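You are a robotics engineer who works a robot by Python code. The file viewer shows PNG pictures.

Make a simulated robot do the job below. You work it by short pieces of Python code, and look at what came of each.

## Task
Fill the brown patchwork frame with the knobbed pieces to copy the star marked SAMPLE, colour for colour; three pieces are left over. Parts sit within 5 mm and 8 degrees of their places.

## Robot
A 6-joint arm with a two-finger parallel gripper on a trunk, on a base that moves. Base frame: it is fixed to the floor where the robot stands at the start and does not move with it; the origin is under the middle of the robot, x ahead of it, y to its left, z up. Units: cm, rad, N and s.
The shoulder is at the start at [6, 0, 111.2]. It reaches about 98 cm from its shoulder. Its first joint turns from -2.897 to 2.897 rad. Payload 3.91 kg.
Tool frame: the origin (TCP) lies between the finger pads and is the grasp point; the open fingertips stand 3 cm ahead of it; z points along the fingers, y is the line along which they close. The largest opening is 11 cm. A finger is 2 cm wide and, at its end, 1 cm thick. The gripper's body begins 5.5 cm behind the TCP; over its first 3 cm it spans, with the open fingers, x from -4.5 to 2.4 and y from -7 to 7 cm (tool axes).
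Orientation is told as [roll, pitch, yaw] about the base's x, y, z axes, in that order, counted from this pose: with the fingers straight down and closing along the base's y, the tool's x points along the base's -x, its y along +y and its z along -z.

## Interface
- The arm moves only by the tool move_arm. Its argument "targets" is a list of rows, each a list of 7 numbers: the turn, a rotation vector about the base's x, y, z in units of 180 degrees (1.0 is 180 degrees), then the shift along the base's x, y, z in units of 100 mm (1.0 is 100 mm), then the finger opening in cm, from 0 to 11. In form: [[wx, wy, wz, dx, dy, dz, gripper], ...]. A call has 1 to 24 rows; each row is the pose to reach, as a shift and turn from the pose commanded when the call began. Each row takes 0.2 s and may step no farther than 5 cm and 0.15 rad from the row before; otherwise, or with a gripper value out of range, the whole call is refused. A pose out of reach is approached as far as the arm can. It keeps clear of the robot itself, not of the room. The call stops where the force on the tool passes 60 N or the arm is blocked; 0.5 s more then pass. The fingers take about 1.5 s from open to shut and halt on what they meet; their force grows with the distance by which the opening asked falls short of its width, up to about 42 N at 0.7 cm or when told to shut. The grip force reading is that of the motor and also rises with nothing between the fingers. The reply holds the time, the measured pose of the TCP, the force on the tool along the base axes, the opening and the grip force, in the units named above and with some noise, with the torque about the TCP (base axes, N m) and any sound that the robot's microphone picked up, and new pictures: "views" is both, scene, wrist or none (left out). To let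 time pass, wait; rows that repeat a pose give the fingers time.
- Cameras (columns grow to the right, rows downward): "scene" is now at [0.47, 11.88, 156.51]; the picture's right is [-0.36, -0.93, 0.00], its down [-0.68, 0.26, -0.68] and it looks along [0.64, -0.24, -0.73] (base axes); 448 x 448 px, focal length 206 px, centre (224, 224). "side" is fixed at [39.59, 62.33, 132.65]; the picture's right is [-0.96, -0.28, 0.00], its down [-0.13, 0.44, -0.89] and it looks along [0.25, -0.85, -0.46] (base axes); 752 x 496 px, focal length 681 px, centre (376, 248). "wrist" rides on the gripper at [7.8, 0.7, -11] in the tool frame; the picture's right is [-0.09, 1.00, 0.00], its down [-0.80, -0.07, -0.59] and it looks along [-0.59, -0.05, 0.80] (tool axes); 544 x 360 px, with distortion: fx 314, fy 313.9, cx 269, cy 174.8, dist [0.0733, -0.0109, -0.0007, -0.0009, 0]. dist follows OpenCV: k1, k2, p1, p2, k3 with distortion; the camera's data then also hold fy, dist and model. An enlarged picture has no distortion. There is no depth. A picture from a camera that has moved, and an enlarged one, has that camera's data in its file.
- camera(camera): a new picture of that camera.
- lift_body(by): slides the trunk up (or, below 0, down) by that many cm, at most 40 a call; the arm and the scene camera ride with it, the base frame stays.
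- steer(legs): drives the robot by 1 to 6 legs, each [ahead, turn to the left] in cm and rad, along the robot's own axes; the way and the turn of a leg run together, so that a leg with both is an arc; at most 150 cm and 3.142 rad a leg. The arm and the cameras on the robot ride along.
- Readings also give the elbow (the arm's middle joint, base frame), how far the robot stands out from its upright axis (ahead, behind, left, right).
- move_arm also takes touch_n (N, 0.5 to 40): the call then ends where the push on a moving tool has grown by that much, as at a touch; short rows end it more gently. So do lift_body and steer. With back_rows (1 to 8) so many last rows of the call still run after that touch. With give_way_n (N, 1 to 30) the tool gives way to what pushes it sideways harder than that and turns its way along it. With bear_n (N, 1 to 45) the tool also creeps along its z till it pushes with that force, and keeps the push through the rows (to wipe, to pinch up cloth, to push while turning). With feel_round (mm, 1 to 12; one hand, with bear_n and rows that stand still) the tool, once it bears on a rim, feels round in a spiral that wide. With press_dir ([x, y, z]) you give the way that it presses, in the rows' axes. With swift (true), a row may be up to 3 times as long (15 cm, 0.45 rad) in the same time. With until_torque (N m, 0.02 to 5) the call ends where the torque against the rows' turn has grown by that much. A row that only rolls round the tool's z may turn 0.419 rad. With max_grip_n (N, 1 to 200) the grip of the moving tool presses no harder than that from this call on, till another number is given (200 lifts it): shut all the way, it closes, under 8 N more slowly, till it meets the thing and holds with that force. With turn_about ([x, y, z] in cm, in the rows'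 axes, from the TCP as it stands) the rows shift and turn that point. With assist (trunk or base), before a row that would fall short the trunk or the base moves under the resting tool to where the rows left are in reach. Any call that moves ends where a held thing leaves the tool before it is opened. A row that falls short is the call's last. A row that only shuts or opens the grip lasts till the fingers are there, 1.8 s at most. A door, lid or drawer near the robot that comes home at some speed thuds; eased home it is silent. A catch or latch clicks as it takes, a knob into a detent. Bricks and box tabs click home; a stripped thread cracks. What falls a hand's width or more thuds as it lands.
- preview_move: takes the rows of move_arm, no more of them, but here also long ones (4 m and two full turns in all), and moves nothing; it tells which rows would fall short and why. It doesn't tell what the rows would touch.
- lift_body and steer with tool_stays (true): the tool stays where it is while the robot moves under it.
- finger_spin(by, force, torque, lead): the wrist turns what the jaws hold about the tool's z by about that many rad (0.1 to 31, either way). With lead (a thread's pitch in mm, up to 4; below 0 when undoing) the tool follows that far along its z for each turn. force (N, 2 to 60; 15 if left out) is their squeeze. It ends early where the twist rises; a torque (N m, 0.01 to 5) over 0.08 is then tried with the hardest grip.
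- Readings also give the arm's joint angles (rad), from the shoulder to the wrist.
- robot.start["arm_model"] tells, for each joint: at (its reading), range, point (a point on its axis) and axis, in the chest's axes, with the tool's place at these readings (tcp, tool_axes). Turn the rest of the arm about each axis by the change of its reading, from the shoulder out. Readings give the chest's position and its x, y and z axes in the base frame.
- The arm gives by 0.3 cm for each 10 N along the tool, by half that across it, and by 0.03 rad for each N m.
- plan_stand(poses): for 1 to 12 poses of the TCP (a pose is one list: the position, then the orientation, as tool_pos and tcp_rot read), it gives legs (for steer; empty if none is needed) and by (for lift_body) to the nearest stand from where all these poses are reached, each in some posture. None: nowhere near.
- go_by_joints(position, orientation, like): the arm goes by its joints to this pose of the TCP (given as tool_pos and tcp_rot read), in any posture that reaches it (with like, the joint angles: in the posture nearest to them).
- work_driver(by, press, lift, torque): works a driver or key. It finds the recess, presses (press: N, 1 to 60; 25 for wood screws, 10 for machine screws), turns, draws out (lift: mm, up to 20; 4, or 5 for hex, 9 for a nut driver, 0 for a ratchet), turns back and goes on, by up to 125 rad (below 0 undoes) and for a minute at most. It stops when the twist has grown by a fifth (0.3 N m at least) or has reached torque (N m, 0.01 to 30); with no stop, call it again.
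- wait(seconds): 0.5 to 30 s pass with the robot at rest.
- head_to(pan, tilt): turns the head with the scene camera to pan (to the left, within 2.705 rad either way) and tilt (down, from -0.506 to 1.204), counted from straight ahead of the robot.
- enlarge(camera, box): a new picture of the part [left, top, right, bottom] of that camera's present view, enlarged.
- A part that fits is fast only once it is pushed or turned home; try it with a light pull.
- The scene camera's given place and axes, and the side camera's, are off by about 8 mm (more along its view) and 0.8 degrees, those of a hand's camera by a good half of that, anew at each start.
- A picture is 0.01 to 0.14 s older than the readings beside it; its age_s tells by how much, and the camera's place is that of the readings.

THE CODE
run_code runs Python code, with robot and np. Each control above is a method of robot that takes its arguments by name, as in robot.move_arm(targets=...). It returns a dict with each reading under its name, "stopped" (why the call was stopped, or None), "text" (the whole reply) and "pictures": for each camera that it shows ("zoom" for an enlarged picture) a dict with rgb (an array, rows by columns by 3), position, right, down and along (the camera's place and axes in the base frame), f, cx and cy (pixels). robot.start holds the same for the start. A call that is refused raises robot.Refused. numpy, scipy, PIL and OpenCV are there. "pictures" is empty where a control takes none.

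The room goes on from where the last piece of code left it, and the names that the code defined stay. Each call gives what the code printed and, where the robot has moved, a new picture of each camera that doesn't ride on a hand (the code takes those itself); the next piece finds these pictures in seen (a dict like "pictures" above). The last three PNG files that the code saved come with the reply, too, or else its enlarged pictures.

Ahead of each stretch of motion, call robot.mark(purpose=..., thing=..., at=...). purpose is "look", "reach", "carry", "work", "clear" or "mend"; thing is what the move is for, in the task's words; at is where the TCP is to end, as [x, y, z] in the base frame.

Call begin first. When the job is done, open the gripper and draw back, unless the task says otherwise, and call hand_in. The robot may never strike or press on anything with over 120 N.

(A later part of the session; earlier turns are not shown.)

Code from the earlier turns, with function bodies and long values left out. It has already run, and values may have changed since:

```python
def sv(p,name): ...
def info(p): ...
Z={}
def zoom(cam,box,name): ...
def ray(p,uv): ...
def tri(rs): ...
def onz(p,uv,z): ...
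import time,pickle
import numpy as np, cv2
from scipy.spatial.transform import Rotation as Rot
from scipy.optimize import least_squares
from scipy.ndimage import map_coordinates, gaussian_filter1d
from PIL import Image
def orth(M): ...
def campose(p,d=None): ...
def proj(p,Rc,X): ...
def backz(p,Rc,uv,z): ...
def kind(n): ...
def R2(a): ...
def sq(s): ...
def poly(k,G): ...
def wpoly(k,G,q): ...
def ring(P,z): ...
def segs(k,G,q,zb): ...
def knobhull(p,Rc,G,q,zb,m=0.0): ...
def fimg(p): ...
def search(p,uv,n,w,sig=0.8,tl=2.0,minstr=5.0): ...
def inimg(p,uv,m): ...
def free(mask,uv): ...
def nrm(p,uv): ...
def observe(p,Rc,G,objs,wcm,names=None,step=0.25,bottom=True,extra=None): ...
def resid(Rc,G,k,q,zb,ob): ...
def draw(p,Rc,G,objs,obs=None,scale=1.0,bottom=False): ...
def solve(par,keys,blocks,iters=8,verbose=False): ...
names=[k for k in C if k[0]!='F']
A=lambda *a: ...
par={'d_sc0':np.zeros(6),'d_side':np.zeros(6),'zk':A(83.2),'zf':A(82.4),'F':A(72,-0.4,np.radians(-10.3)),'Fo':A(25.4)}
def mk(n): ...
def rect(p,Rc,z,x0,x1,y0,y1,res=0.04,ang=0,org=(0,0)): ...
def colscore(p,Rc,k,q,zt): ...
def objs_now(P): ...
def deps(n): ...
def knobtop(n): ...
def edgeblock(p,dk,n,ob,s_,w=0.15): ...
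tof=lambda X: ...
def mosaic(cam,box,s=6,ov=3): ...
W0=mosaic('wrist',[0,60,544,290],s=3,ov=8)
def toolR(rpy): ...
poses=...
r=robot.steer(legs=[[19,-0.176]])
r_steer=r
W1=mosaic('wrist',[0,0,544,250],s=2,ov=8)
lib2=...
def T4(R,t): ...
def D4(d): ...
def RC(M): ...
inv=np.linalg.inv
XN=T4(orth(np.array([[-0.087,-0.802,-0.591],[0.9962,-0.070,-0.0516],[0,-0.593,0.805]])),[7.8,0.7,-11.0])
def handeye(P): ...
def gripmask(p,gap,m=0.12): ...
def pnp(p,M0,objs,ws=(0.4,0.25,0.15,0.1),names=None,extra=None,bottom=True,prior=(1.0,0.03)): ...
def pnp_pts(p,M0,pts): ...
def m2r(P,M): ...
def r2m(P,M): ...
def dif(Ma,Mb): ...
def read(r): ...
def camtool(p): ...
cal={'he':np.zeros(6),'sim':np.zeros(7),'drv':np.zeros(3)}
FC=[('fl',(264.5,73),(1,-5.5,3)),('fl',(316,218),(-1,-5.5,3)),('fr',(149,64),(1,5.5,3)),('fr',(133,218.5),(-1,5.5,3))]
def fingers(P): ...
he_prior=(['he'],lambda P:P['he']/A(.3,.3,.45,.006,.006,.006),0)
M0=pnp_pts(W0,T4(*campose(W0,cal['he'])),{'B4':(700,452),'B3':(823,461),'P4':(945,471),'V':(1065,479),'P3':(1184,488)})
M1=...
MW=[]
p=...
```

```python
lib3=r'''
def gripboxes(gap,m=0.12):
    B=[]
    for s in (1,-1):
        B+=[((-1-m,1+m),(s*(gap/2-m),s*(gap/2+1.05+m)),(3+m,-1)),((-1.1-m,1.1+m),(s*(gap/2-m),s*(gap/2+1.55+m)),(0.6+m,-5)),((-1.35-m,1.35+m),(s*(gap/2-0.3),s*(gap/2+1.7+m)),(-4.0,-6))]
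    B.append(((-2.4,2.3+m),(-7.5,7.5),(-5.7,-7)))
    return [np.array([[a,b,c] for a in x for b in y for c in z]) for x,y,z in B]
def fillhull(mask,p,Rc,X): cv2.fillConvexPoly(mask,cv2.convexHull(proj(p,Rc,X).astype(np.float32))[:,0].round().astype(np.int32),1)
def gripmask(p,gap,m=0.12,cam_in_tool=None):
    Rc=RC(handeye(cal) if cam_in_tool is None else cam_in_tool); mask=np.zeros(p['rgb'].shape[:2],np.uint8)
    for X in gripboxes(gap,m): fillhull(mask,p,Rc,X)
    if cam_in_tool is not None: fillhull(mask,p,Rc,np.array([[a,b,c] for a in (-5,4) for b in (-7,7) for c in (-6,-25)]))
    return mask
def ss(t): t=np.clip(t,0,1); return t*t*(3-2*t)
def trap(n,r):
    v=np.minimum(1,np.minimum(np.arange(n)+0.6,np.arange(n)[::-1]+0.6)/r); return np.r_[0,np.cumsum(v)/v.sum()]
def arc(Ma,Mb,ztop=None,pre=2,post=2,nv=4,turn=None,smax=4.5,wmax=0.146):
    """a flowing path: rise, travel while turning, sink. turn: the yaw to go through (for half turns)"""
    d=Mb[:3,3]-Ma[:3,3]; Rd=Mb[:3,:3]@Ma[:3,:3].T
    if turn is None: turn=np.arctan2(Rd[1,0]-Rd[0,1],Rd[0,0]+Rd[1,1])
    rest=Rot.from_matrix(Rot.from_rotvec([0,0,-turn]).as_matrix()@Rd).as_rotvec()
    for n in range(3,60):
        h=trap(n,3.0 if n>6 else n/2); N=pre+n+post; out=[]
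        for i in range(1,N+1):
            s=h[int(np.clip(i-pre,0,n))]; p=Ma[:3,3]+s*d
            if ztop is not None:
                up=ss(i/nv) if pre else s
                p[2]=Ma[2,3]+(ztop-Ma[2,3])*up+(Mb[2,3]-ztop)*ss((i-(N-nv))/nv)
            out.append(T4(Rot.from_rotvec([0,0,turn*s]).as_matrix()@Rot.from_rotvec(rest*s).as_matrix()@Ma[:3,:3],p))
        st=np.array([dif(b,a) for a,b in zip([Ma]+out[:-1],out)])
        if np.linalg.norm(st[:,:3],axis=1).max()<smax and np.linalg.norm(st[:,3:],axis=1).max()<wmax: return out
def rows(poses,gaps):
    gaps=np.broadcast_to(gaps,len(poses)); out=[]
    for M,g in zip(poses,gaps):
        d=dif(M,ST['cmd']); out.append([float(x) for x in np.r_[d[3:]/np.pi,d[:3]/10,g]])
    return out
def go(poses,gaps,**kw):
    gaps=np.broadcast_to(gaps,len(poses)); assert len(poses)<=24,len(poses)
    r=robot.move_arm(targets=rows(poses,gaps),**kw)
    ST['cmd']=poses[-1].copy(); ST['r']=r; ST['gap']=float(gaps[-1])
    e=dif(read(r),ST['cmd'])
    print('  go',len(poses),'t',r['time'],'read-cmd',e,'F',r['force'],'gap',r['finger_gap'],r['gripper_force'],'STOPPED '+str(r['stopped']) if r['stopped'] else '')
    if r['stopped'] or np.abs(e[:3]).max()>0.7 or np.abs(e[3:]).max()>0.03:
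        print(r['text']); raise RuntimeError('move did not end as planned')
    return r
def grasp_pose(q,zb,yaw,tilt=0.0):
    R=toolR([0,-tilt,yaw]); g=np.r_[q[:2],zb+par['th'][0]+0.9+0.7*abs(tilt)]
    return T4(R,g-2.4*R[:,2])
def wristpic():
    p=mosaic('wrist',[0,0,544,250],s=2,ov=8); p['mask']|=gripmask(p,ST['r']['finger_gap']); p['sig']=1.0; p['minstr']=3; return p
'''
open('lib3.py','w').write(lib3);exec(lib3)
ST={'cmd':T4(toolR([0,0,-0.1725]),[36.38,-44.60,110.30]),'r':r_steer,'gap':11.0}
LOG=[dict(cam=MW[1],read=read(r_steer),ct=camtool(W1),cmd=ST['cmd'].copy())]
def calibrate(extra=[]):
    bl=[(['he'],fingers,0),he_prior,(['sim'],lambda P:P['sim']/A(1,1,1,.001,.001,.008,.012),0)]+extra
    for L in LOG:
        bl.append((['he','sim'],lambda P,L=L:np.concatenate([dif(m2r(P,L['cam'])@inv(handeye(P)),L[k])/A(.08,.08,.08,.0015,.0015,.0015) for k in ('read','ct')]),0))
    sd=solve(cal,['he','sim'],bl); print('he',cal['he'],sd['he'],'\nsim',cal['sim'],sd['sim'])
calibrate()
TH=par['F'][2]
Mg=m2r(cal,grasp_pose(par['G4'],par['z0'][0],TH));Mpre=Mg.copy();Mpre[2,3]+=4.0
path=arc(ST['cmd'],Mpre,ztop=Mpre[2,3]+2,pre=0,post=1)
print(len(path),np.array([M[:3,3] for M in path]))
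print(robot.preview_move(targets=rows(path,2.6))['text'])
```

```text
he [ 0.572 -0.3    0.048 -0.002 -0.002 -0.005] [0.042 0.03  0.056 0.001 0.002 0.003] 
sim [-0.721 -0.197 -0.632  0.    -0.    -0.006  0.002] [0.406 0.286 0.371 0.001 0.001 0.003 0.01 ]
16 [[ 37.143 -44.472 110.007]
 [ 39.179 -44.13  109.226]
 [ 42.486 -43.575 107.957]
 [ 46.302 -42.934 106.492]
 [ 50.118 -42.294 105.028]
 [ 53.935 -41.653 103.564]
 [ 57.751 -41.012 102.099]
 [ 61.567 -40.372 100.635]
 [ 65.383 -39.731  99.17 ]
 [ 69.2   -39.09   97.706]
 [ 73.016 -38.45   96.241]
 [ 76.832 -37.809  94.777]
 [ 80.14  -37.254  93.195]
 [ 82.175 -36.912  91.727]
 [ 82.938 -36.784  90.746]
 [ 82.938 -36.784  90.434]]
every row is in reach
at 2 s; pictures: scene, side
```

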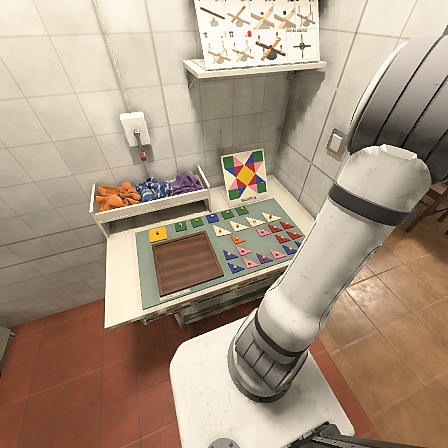

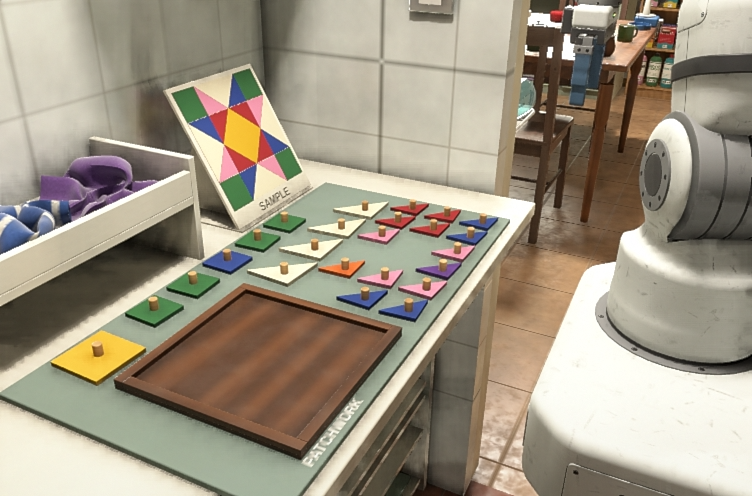

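```python
robot.mark(purpose='reach',thing='green square piece',at=[float(x) for x in Mg[:3,3]])
r=go(path,np.maximum(2.6,11-8.4*np.arange(1,len(path)+1)/11));print(r['text'])
W2=wristpic()
Mc0=r2m(cal,ST['cmd']@handeye(cal))
Mc,ob,st=pnp(W2,Mc0,objs_now(par),ws=(0.6,0.4,0.25,0.15,0.1),prior=(0.5,0.004));print(st,dif(Mc,Mc0))
Image.fromarray(draw(W2,RC(Mc),par,objs_now(par),ob,1.4)).save('o1.png')
zoom('side',[200,110,400,242],'o2')
```

```text
go 16 t 5.5 read-cmd [ 0.002 -0.066 -0.044 -0.004  0.002  0.006] F [-0.6, 0.5, 0.2] gap 2.62 0.1 
time: 5.5
tool_pos: [82.94, -36.85, 90.39]
tcp_rot: [-0.004, 0.001, -0.177]
force: [-0.6, 0.5, 0.2]
moment: [-0.02, -0.02, -0.01]
finger_gap: 2.62
gripper_force: 0.1
joint angles: [0.367, 0.99, 0.0, 1.22, -0.003, 0.932, -0.358]
elbow: [55.45, -20.51, 130.05]
joints allow a turn about the tool's z of: [3.316, -2.618]
trunk travel left (down, up): [-53.7, 7.3]
robot x, y, heading: [19.17, -1.06, -0.173]
stands out: [74.5, 26.0, 26.3, 29.8]
chest position: [19.18, -1.19, 111.09]
chest axes: [[0.9852, -0.1715, -0.0002], [0.1715, 0.9852, 0.0], [0.0002, 0.0, 1.0]]
head pan, tilt: [-0.367, 0.819]
(340, 0.0048, 0.99, array([0.024, 0.033, 0.015, 0.002, 0.001, 0.   ])) [ 0.115 -0.121 -0.197 -0.001 -0.003  0.006]
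o2 2560.3 661.6 518.5 (496, 752, 3)
at 6 s; pictures: scene, side, o1.png, o2.png
```

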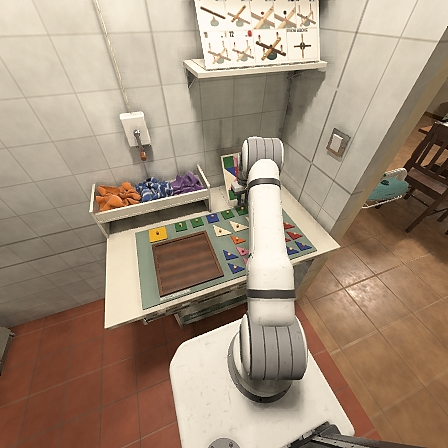

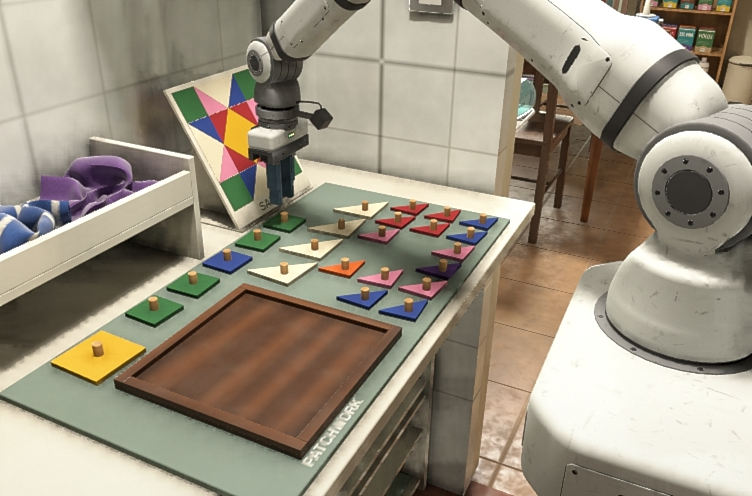

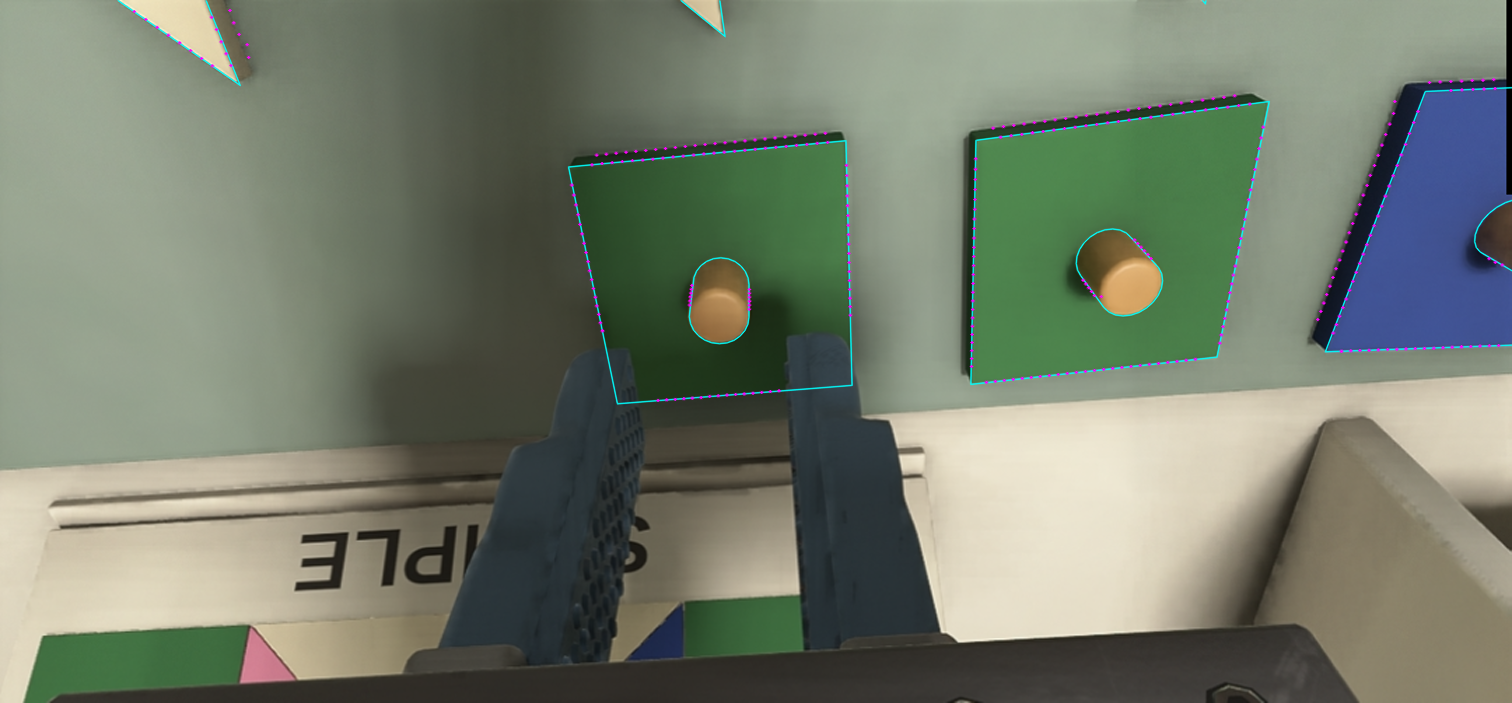

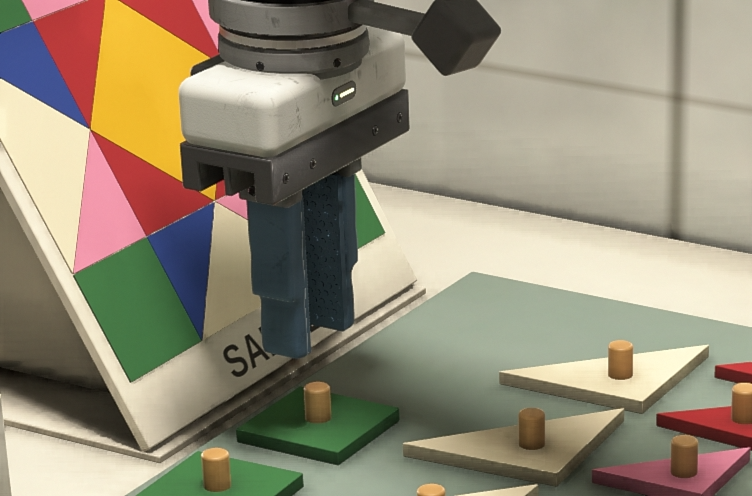

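```python
LOG.append(dict(cam=Mc,read=read(r),ct=camtool(W2),cmd=ST['cmd'].copy()))
calibrate()
print('ct-cmd',dif(camtool(W2),ST['cmd']),'vis-cmd',dif(m2r(cal,Mc)@inv(handeye(cal)),ST['cmd']))
Mt=Mc@inv(handeye(cal));print('tool-grasp',dif(Mt,grasp_pose(par['G4'],par['z0'][0],TH)))
z=zoom('side',[230,160,355,242],'sd')
def drawtips(p,Rc,Mt,gap,im,s):
    for sy in (1,-1):
        X=np.array([[1,gap/2*sy,3],[-1,gap/2*sy,3],[-1,(gap/2+1)*sy,3],[1,(gap/2+1)*sy,3]])@Mt[:3,:3].T+Mt[:3,3]
        cv2.polylines(im,[((proj(p,Rc,X)*s-.5)*16).astype(np.int32)],True,(255,255,0),1,cv2.LINE_AA,4)
    return im
Rs=campose(z,par['d_side'])
Image.fromarray(drawtips(z,Rs,Mt,2.62,draw(z,Rs,par,objs_now(par),None,2),2)).save('o1.png')
z=zoom('wrist',[200,95,320,175],'f2')
Image.fromarray(drawtips(z,RC(Mc),Mt,2.62,draw(z,RC(Mc),par,objs_now(par),None,2),2)).save('o2.png')
```

```text
he [ 0.526 -0.329  0.042 -0.004  0.    -0.005] [0.03  0.027 0.056 0.001 0.001 0.002] 
sim [-0.885 -0.285 -0.425  0.    -0.001 -0.006 -0.002] [0.07  0.06  0.081 0.001 0.001 0.002 0.002]
ct-cmd [ 0.005 -0.08   0.047 -0.003 -0.001  0.002] vis-cmd [-0.007 -0.081 -0.033 -0.002 -0.001  0.005]
tool-grasp [ 0.186 -0.078  3.805 -0.002 -0.001  0.004]
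sd 4099.1 878.3 530.8 (496, 752, 3)
f2 1412.3 312.0 357.2 (358, 544, 3)
at 6 s; pictures: o1.png, f2.png, o2.png
```

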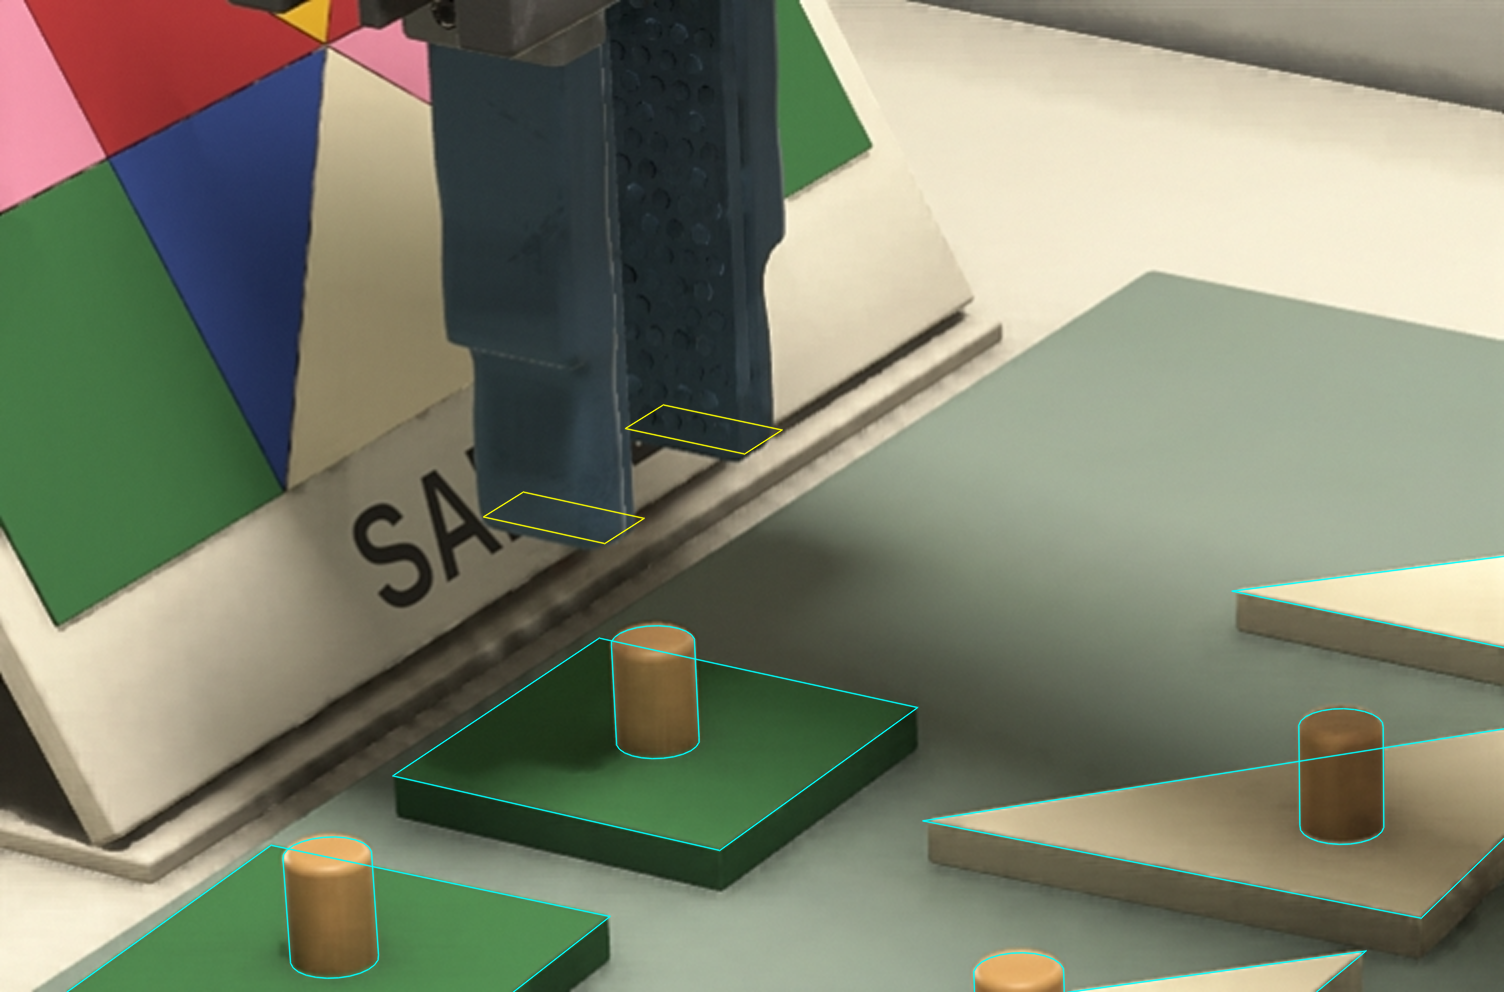

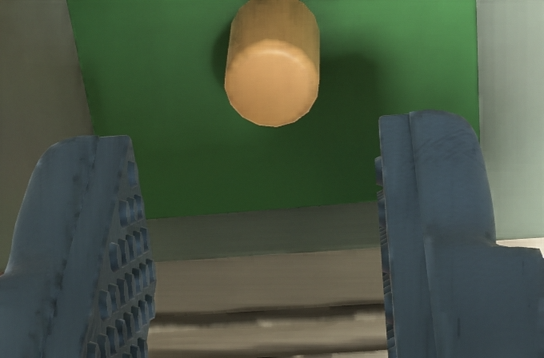

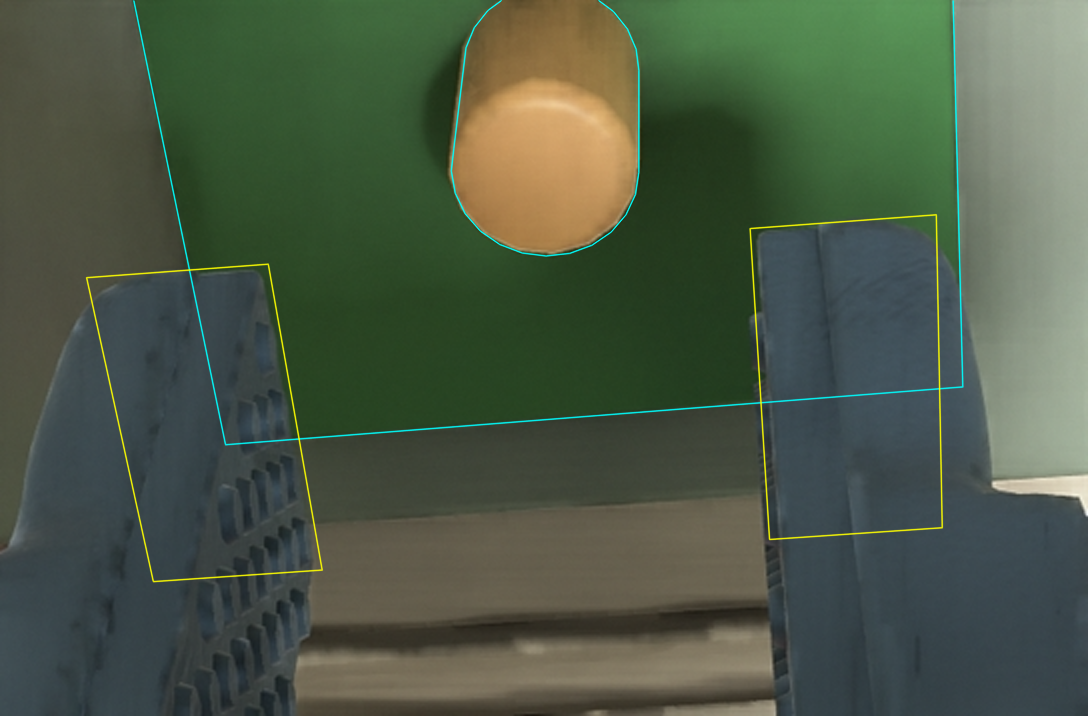

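```python
FC=[('fl',(264.5,73),(.97,-5.555,3)),('fl',(316,218),(-.97,-5.555,3)),('fr',(149,64),(.97,5.555,3)),('fr',(133,218.5),(-.97,5.555,3)),('f2',(130.5,135),(.97,-1.36,3)),('f2',(378.5,115.5),(.97,1.36,3))]
Mc2=Mc.copy()
def sidetips(P):
    Mt=Mc2@inv(handeye(P)); X=np.array([[.97,1.36,3],[.97,-1.36,3]])@Mt[:3,:3].T+Mt[:3,3]
    return ((proj(Z['sd'],campose(Z['sd'],par['d_side']),X)-np.array([[634,531],[742,462]])/2)/1.2).ravel()
XTRA=[(['he'],sidetips,0)]
calibrate(XTRA);print(fingers(cal),sidetips(cal))
Mt=Mc@inv(handeye(cal));Gm=grasp_pose(par['G4'],par['z0'][0],TH);e=dif(Gm,Mt);print(e)
def shifted(M,d,dyaw=0.0):
    return T4(Rot.from_rotvec([0,0,dyaw]).as_matrix()@M[:3,:3],M[:3,3]+d)
path=[shifted(ST['cmd'],e[:3]*A(min(1,2*s),min(1,2*s),ss(s))) for s in (0.25,0.5,0.75,1,1)]
r=go(path+[path[-1]],[2.6]*5+[0],max_grip_n=25);print(r['text'])
W3=wristpic();sv(W3,'o1.png')
z=zoom('side',[230,160,355,242],'sd2')
Image.fromarray(draw(z,campose(z,par['d_side']),par,objs_now(par),None,2)).save('o2.png')
```

```text
he [ 0.53  -0.297 -0.148 -0.003  0.001 -0.005] [0.026 0.022 0.029 0.001 0.001 0.002] 
sim [-0.971 -0.255 -0.254  0.    -0.    -0.006 -0.002] [0.064 0.059 0.068 0.001 0.001 0.002 0.002]
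[ 0.555 -0.188  0.443 -0.7   -0.015  0.136 -0.667 -0.122  0.377 -0.06   0.023  0.304] [ 0.896 -0.793 -0.628  0.057]
[-0.269  0.106 -3.634  0.002  0.001 -0.004]
  go 6 t 7.9 read-cmd [ 0.021  0.068 -0.01  -0.003  0.004  0.005] F [0.1, -1.4, 0.1] gap 1.06 22.3 
time: 7.9
tool_pos: [82.69, -36.61, 86.79]
tcp_rot: [-0.003, 0.003, -0.178]
force: [0.1, -1.4, 0.1]
mean force: [-0.05, 0.07, 0.39]
moment: [0.0, -0.01, -0.02]
finger_gap: 1.06
gripper_force: 22.3
joint angles: [0.365, 1.038, 0.0, 1.229, -0.003, 0.874, -0.356]
elbow: [56.49, -20.96, 128.39]
joints allow a turn about the tool's z of: [3.316, -2.618]
trunk travel left (down, up): [-53.7, 7.3]
robot x, y, heading: [19.17, -1.06, -0.173]
stands out: [74.4, 26.0, 26.3, 29.7]
chest position: [19.18, -1.19, 111.09]
chest axes: [[0.9852, -0.1715, -0.0002], [0.1715, 0.9852, 0.0], [0.0002, 0.0, 1.0]]
head pan, tilt: [-0.367, 0.819]
sd2 4099.1 878.3 530.8 (496, 752, 3)
at 8 s; pictures: scene, side, o1.png, sd2.png, o2.png
```

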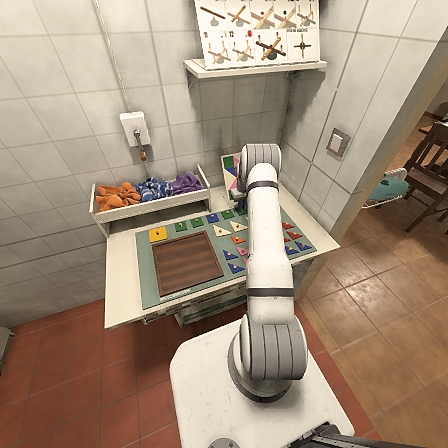

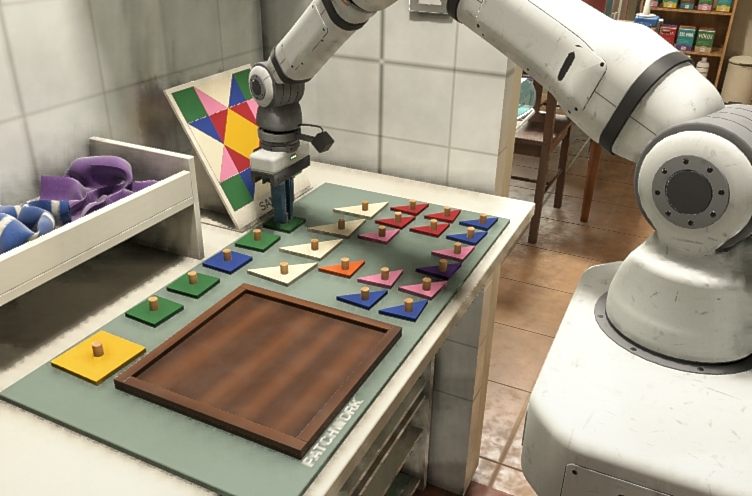

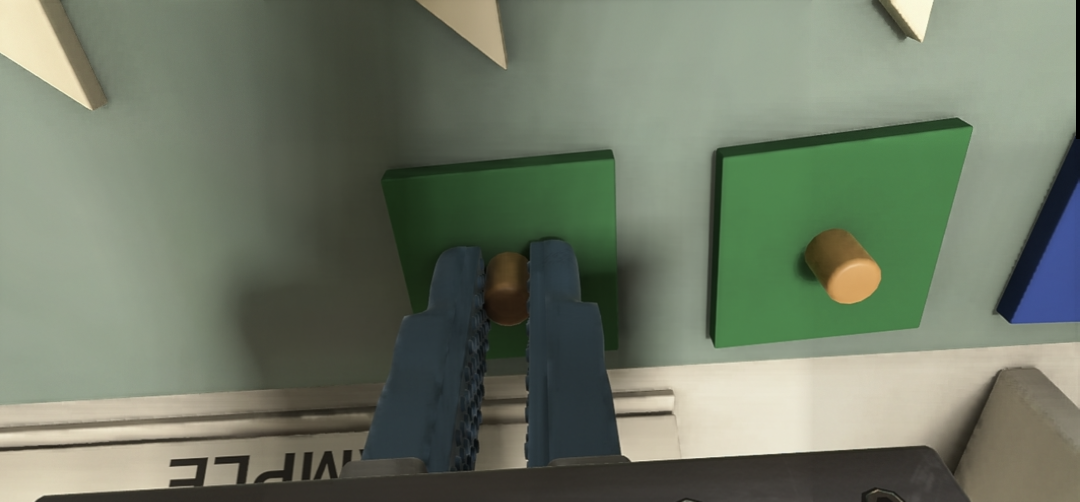

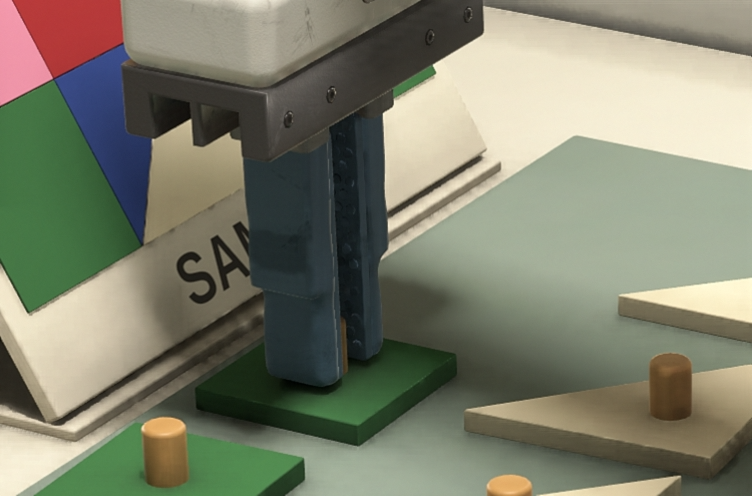

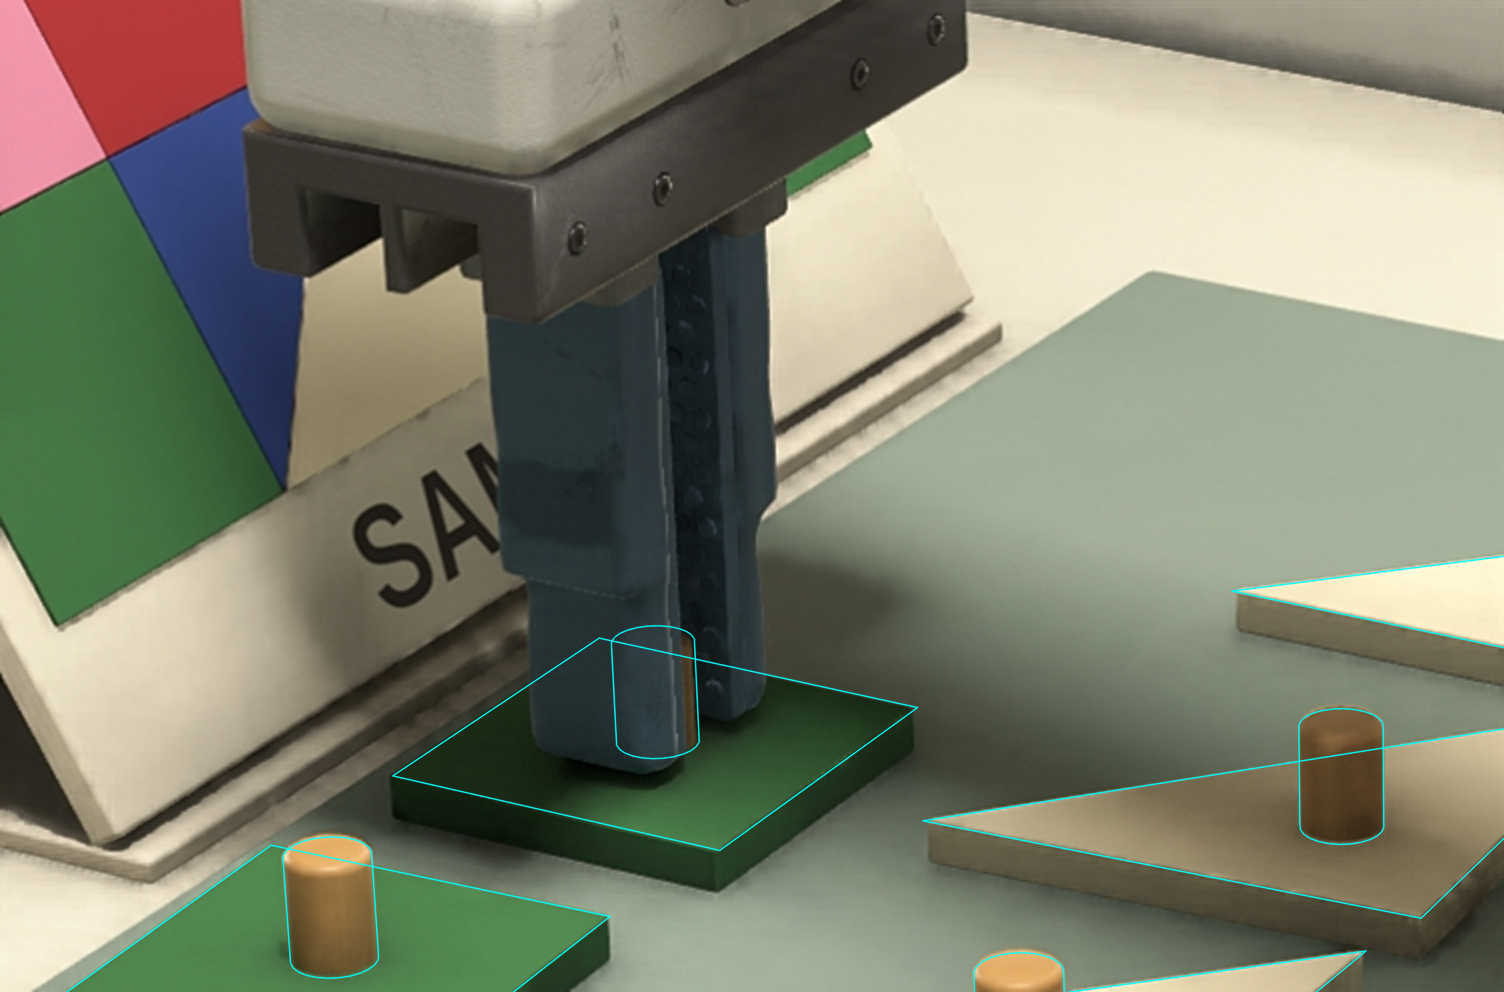

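```python
lib4=r'''
def search2(p,uv,n,w,first,tl=2.0):
    im=fimg(p); st=0.25; sig=p.get('sig',1.0); minstr=p.get('minstr',3)
    s=np.arange(-w-3*sig,w+3*sig+1e-6,st); t=np.stack([-n[:,1],n[:,0]],1); pr=0
    for o in np.linspace(-tl,tl,5):
        q=(uv[:,None,:]+s[None,:,None]*n[:,None,:]+o*t[:,None,:]-0.5).astype(np.float32)
        pr=pr+cv2.remap(im,q[...,0],q[...,1],cv2.INTER_LINEAR,borderMode=cv2.BORDER_REPLICATE)/5
    g=np.linalg.norm(gaussian_filter1d(pr,sig/st,axis=1,order=1),axis=2)/st
    pk=np.zeros_like(g,bool); pk[:,1:-1]=(g[:,1:-1]>=g[:,:-2])&(g[:,1:-1]>g[:,2:]); pk&=(np.abs(s)<=w)[None]; pk&=g>minstr
    if first:
        pk&=g>0.4*np.where(pk,g,0).max(1,keepdims=True); i=pk.argmax(1)
    else: i=np.where(pk,g*np.exp(-0.5*(s/(0.8*w))**2)[None],0).argmax(1)
    i=np.clip(i,1,len(s)-2); r=np.arange(len(uv)); a,b,c=g[r,i-1],g[r,i],g[r,i+1]
    off=s[i]+st*np.clip(0.5*(a-c)/np.minimum(a-2*b+c,-1e-9),-1,1)
    return uv+off[:,None]*n,pk[r,i]
def obs1(p,Rc,k,q,zb,wcm,mask,bottom,first=False,rim=None,step=0.2):
    R,c=Rc; S=segs(k,par,q,zb); E=[];D=[]
    for i,(A_,B) in enumerate(S):
        L=np.linalg.norm(B-A_); t=(B-A_)/L; no=np.array([t[1],-t[0],0]); v=c-(A_+B)/2; fac=no@v/abs(v[2]); low=i>=len(S)//2
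        if low and (fac<0.25 or not bottom): continue
        X=A_+np.arange(0.3,L-0.3,step)[:,None]*t
        dep=(X-c)@R[:,2]; X=X[dep>4]
        if rim is not None and len(X):
            qf,zr=rim; Y=X+(c-X)*((zr-X[:,2])/(c[2]-X[:,2]))[:,None]; Y=(Y[:,:2]-qf[:2])@R2(qf[2]); Y0=(X[:,:2]-qf[:2])@R2(qf[2])
            X=X[~((np.abs(Y)>par['Fi'][0]/2-0.04)&(np.abs(Y)>np.abs(Y0)+0.01)).any(1)]
        if len(X)<2: continue
        uv=proj(p,Rc,X); tt=proj(p,Rc,X+0.01*t)-uv; tt/=np.linalg.norm(tt,axis=1)[:,None]; nn=np.c_[-tt[:,1],tt[:,0]]
        nn*=np.sign(((proj(p,Rc,X+0.01*no)-uv)*nn).sum(1))[:,None]
        ok=inimg(p,uv,6)&free(mask,uv)
        if ok.sum()<2: continue
        w=max(1.5,wcm*p['f']/np.median(((X-c)@R[:,2])[ok]))
        m,g=search2(p,uv[ok],nn[ok],w,(first or (not low and 0<fac<0.3)) and wcm<0.16); g&=free(mask,m)
        E+=[i]*int(g.sum()); D.append(nrm(p,m[g]))
    if len(E)>3: return (np.array(E,int),np.concatenate(D),np.zeros(0),np.zeros((0,3)))
def knobmask(p,Rc,objs):
    mask=np.zeros(p['rgb'].shape[:2],np.uint8)
    for n,(q,zb) in objs.items():
        if n!='F' and (np.r_[q[:2],zb]-Rc[1])@Rc[0][:,2]>5: cv2.fillConvexPoly(mask,np.round(knobhull(p,Rc,par,q,zb,0.15)).astype(np.int32),1)
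    return mask
def PM(q,zb): return T4(Rot.from_rotvec([0,0,q[2]]).as_matrix(),[q[0],q[1],zb])
def MQ(M): return np.array([M[0,3],M[1,3],np.arctan2(M[1,0]-M[0,1],M[0,0]+M[1,1])])
def prism(k,M,m=0.0):
    P=poly(k,par); P=P*(1+m/(par[k][0]/2 if k in 'sS' else par[k][1]/2**.5))
    X=np.r_[np.c_[P,np.full(len(P),-m)],np.c_[P,np.full(len(P),par['th'][0]+m)]]; return X@M[:3,:3].T+M[:3,3]
Q0=np.zeros(3)
def sidepic(X=None):
    if X is None: p=mosaic('side',[105,255,412,465],s=4.5,ov=6)
    else:
        p0=robot.start['pictures']['side']; u,v=proj(p0,campose(p0,par['d_side']),X); p=mosaic('side',[u-80,v-50,u+80,v+50],s=4.5)
    p['sig']=1.2; p['minstr']=2.0; return p
def measure(held,Mc0,Mp0,loose,pw,ps,ws=(0.3,0.2,0.12,0.08,0.08),sl=0.05,show=None):
    """joint fit of the wrist camera, the held piece and the loose resting things to the wrist and side pictures"""
    rest={n:v for n,v in OBJ.items() if n!=held}; loose=[n for n in loose if n!=held]
    Q={'c':np.zeros(6),'p':np.zeros(6),'s':np.zeros(2)}; Q.update({n:v[0].copy() for n,v in rest.items()})
    Ms0=T4(*campose(ps,par['d_side'])); gap=ST['r']['finger_gap']
    cams={'c':lambda Q:Mc0@D4(Q['c']),'s':lambda Q:Ms0@D4(np.r_[0,0,0,Q['s'],0])}
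    zr=par['z0'][0]+par['Fb'][0]+par['Fh'][0]
    for w in ws:
        sig=max(0.012,w/8); OBS={}
        bl=[(['c'],lambda Q:dif(Mc0@D4(Q['c'])@inv(handeye(cal)),Mc0@inv(handeye(cal)))/np.repeat([0.2,0.006],3),0),(['s'],lambda Q:Q['s']/6e-5,0)]
        if held: bl.append((['p'],lambda Q:Q['p']/np.repeat([0.3,0.03],3),0))
        for n in loose: bl.append(([n],lambda Q,n=n:(Q[n]-rest[n][0])/(sl*A(1,1,0.06 if n=='F' else 0.3)),0))
        ed=[]
        for ck,p in (('c',pw),('s',ps)):
            if p is None: continue
            M=cams[ck](Q); Rc=RC(M); cur={n:(Q[n],rest[n][1]) for n in rest}
            mask=p['mask']|knobmask(p,Rc,cur)
            if ck=='s': mask|=gripmask(p,gap,0.2,inv(cams['c'](Q)@inv(handeye(cal)))@M)
            OBS[ck]={}
            if held:
                Mp=Mp0@D4(Q['p']); k=kind(held); Rp=RC(inv(Mp)@M)
                o=obs1(p,Rp,k,Q0,0.,w,mask|knobmask(p,Rp,{held:(Q0,0.)}),True,step=0.1)
                if o is not None:
                    OBS[ck][held]=o; ed.append((ck,held,([ck,'p'],lambda Q,o=o,k=k,ck=ck:resid(RC(inv(Mp0@D4(Q['p']))@cams[ck](Q)),par,k,Q0,0.,o)/sig,0.15)))
                mask=mask.copy(); fillhull(mask,p,Rc,prism(k,Mp,0.15))
            for n,(q,zb) in cur.items():
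                if np.linalg.norm(q[:2]-Mc0[:2,3])>45 and ck=='c': continue
                inside=n in PLACED
                o=obs1(p,Rc,kind(n),q,zb,w if ck=='c' else min(w,max(0.12,3*sl)),mask,not inside and n!='F',first=inside or (n=='F' and len(PLACED)>0),rim=(Q['F'],zr) if inside else None)
                if o is not None:
                    OBS[ck][n]=o; ed.append((ck,n,([ck,n],lambda Q,o=o,n=n,ck=ck,zb=zb:resid(RC(cams[ck](Q)),par,kind(n),Q[n],zb,o)/sig,0.2)))
        sd=solve(Q,['c','s']+(['p'] if held else [])+loose,bl+[e[2] for e in ed],iters=4)
    out=dict(cam=cams['c'](Q),piece=Mp0@D4(Q['p']) if held else None,Q=Q,sd=sd,obs=OBS,pw=pw,ps=ps,Ms=cams['s'](Q))
    out['fit']={(ck,n):(len(r),float((np.abs(r)<0.03).mean())) for ck,n,b in ed for r in [b[1](Q)*sig]}
    out['moved']={n:Q[n]-rest[n][0] for n in loose}
    if show:
        ims=[]
        for ck,p in (('c',pw),('s',ps)):
            if p is None: continue
            M=cams[ck](Q); im=draw(p,RC(M),par,{n:(Q[n],rest[n][1]) for n in rest},None)
            if held: im=draw(dict(p,rgb=im),RC(inv(out['piece'])@M),par,{held:(Q0,0.)},None)
            ims.append(draw(dict(p,rgb=im),RC(M),par,{},OBS[ck]))
        W=max(i.shape[1] for i in ims); Image.fromarray(np.vstack([np.pad(i,((0,0),(0,W-i.shape[1]),(0,0))) for i in ims])).save(show)
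    return out
def report(m,held):
    f=m['fit']; tot=lambda ck:(sum(v[0] for k,v in f.items() if k[0]==ck and k[1]!=held),round(sum(v[0]*v[1] for k,v in f.items() if k[0]==ck and k[1]!=held)/max(1,sum(v[0] for k,v in f.items() if k[0]==ck and k[1]!=held)),2))
    print('  fit rest',tot('c'),tot('s'),'held',[(v[0],round(v[1],2)) for k,v in f.items() if k[1]==held],'vis-cmd',dif(m2r(cal,m['cam'])@inv(handeye(cal)),ST['cmd']))
    mv={n:d for n,d in m['moved'].items() if np.abs(d*A(1,1,4)).max()>0.025}
    if mv: print('  moved',mv)
def logit(m,tag):
    LOG.append(dict(cam=m['cam'],read=read(ST['r']),ct=camtool(m['pw']),cmd=ST['cmd'].copy(),tag=tag,q=np.array(ST['r']['joint angles']),piece=m['piece']))
'''
open('lib4.py','w').write(lib4);exec(lib4)
OBJ={n:(par[n].copy(),par['z0'][0]) for n in names+['F']};PLACED=[]
t=time.time()
Mc0=r2m(cal,ST['cmd']@handeye(cal))
m=measure('G4',Mc0,PM(*OBJ['G4']),[],W3,sidepic(np.r_[par['G4'][:2],84]),show='o1.png');report(m,'G4');print(time.time()-t)
print(dif(m['piece'],PM(*OBJ['G4'])),m['sd']['p'],m['sd']['c'],m['Q']['s']*1e3)
Mt=m['cam']@inv(handeye(cal));print('tool-grasp',dif(Mt,Gm));print(inv(Mt)@m['piece'])
print('prev vis-cmd',dif(m2r(cal,LOG[1]['cam'])@inv(handeye(cal)),LOG[1]['cmd']))
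logit(m,'grip G4');mg=m
```

```text
fit rest (220, 0.95) (951, 0.98) held [(180, 1.0), (242, 0.99)] vis-cmd [ 0.039 -0.014 -0.012 -0.003 -0.001  0.003]
1.8492248058319092
[ 0.032  0.053 -0.008 -0.     0.    -0.002] [0.006 0.006 0.005 0.002 0.001 0.002] [0.019 0.027 0.011 0.002 0.001 0.   ] [-0.009  0.034]
tool-grasp [ 0.043  0.062  0.013 -0.003 -0.     0.003]
[[-1.     0.01  -0.001  0.012]
 [ 0.01   1.    -0.002  0.   ]
 [ 0.001 -0.002 -1.     3.975]
 [ 0.     0.     0.     1.   ]]
prev vis-cmd [-0.007 -0.079 -0.034 -0.002 -0.001  0.005]
at 8 s; pictures: o1.png
```

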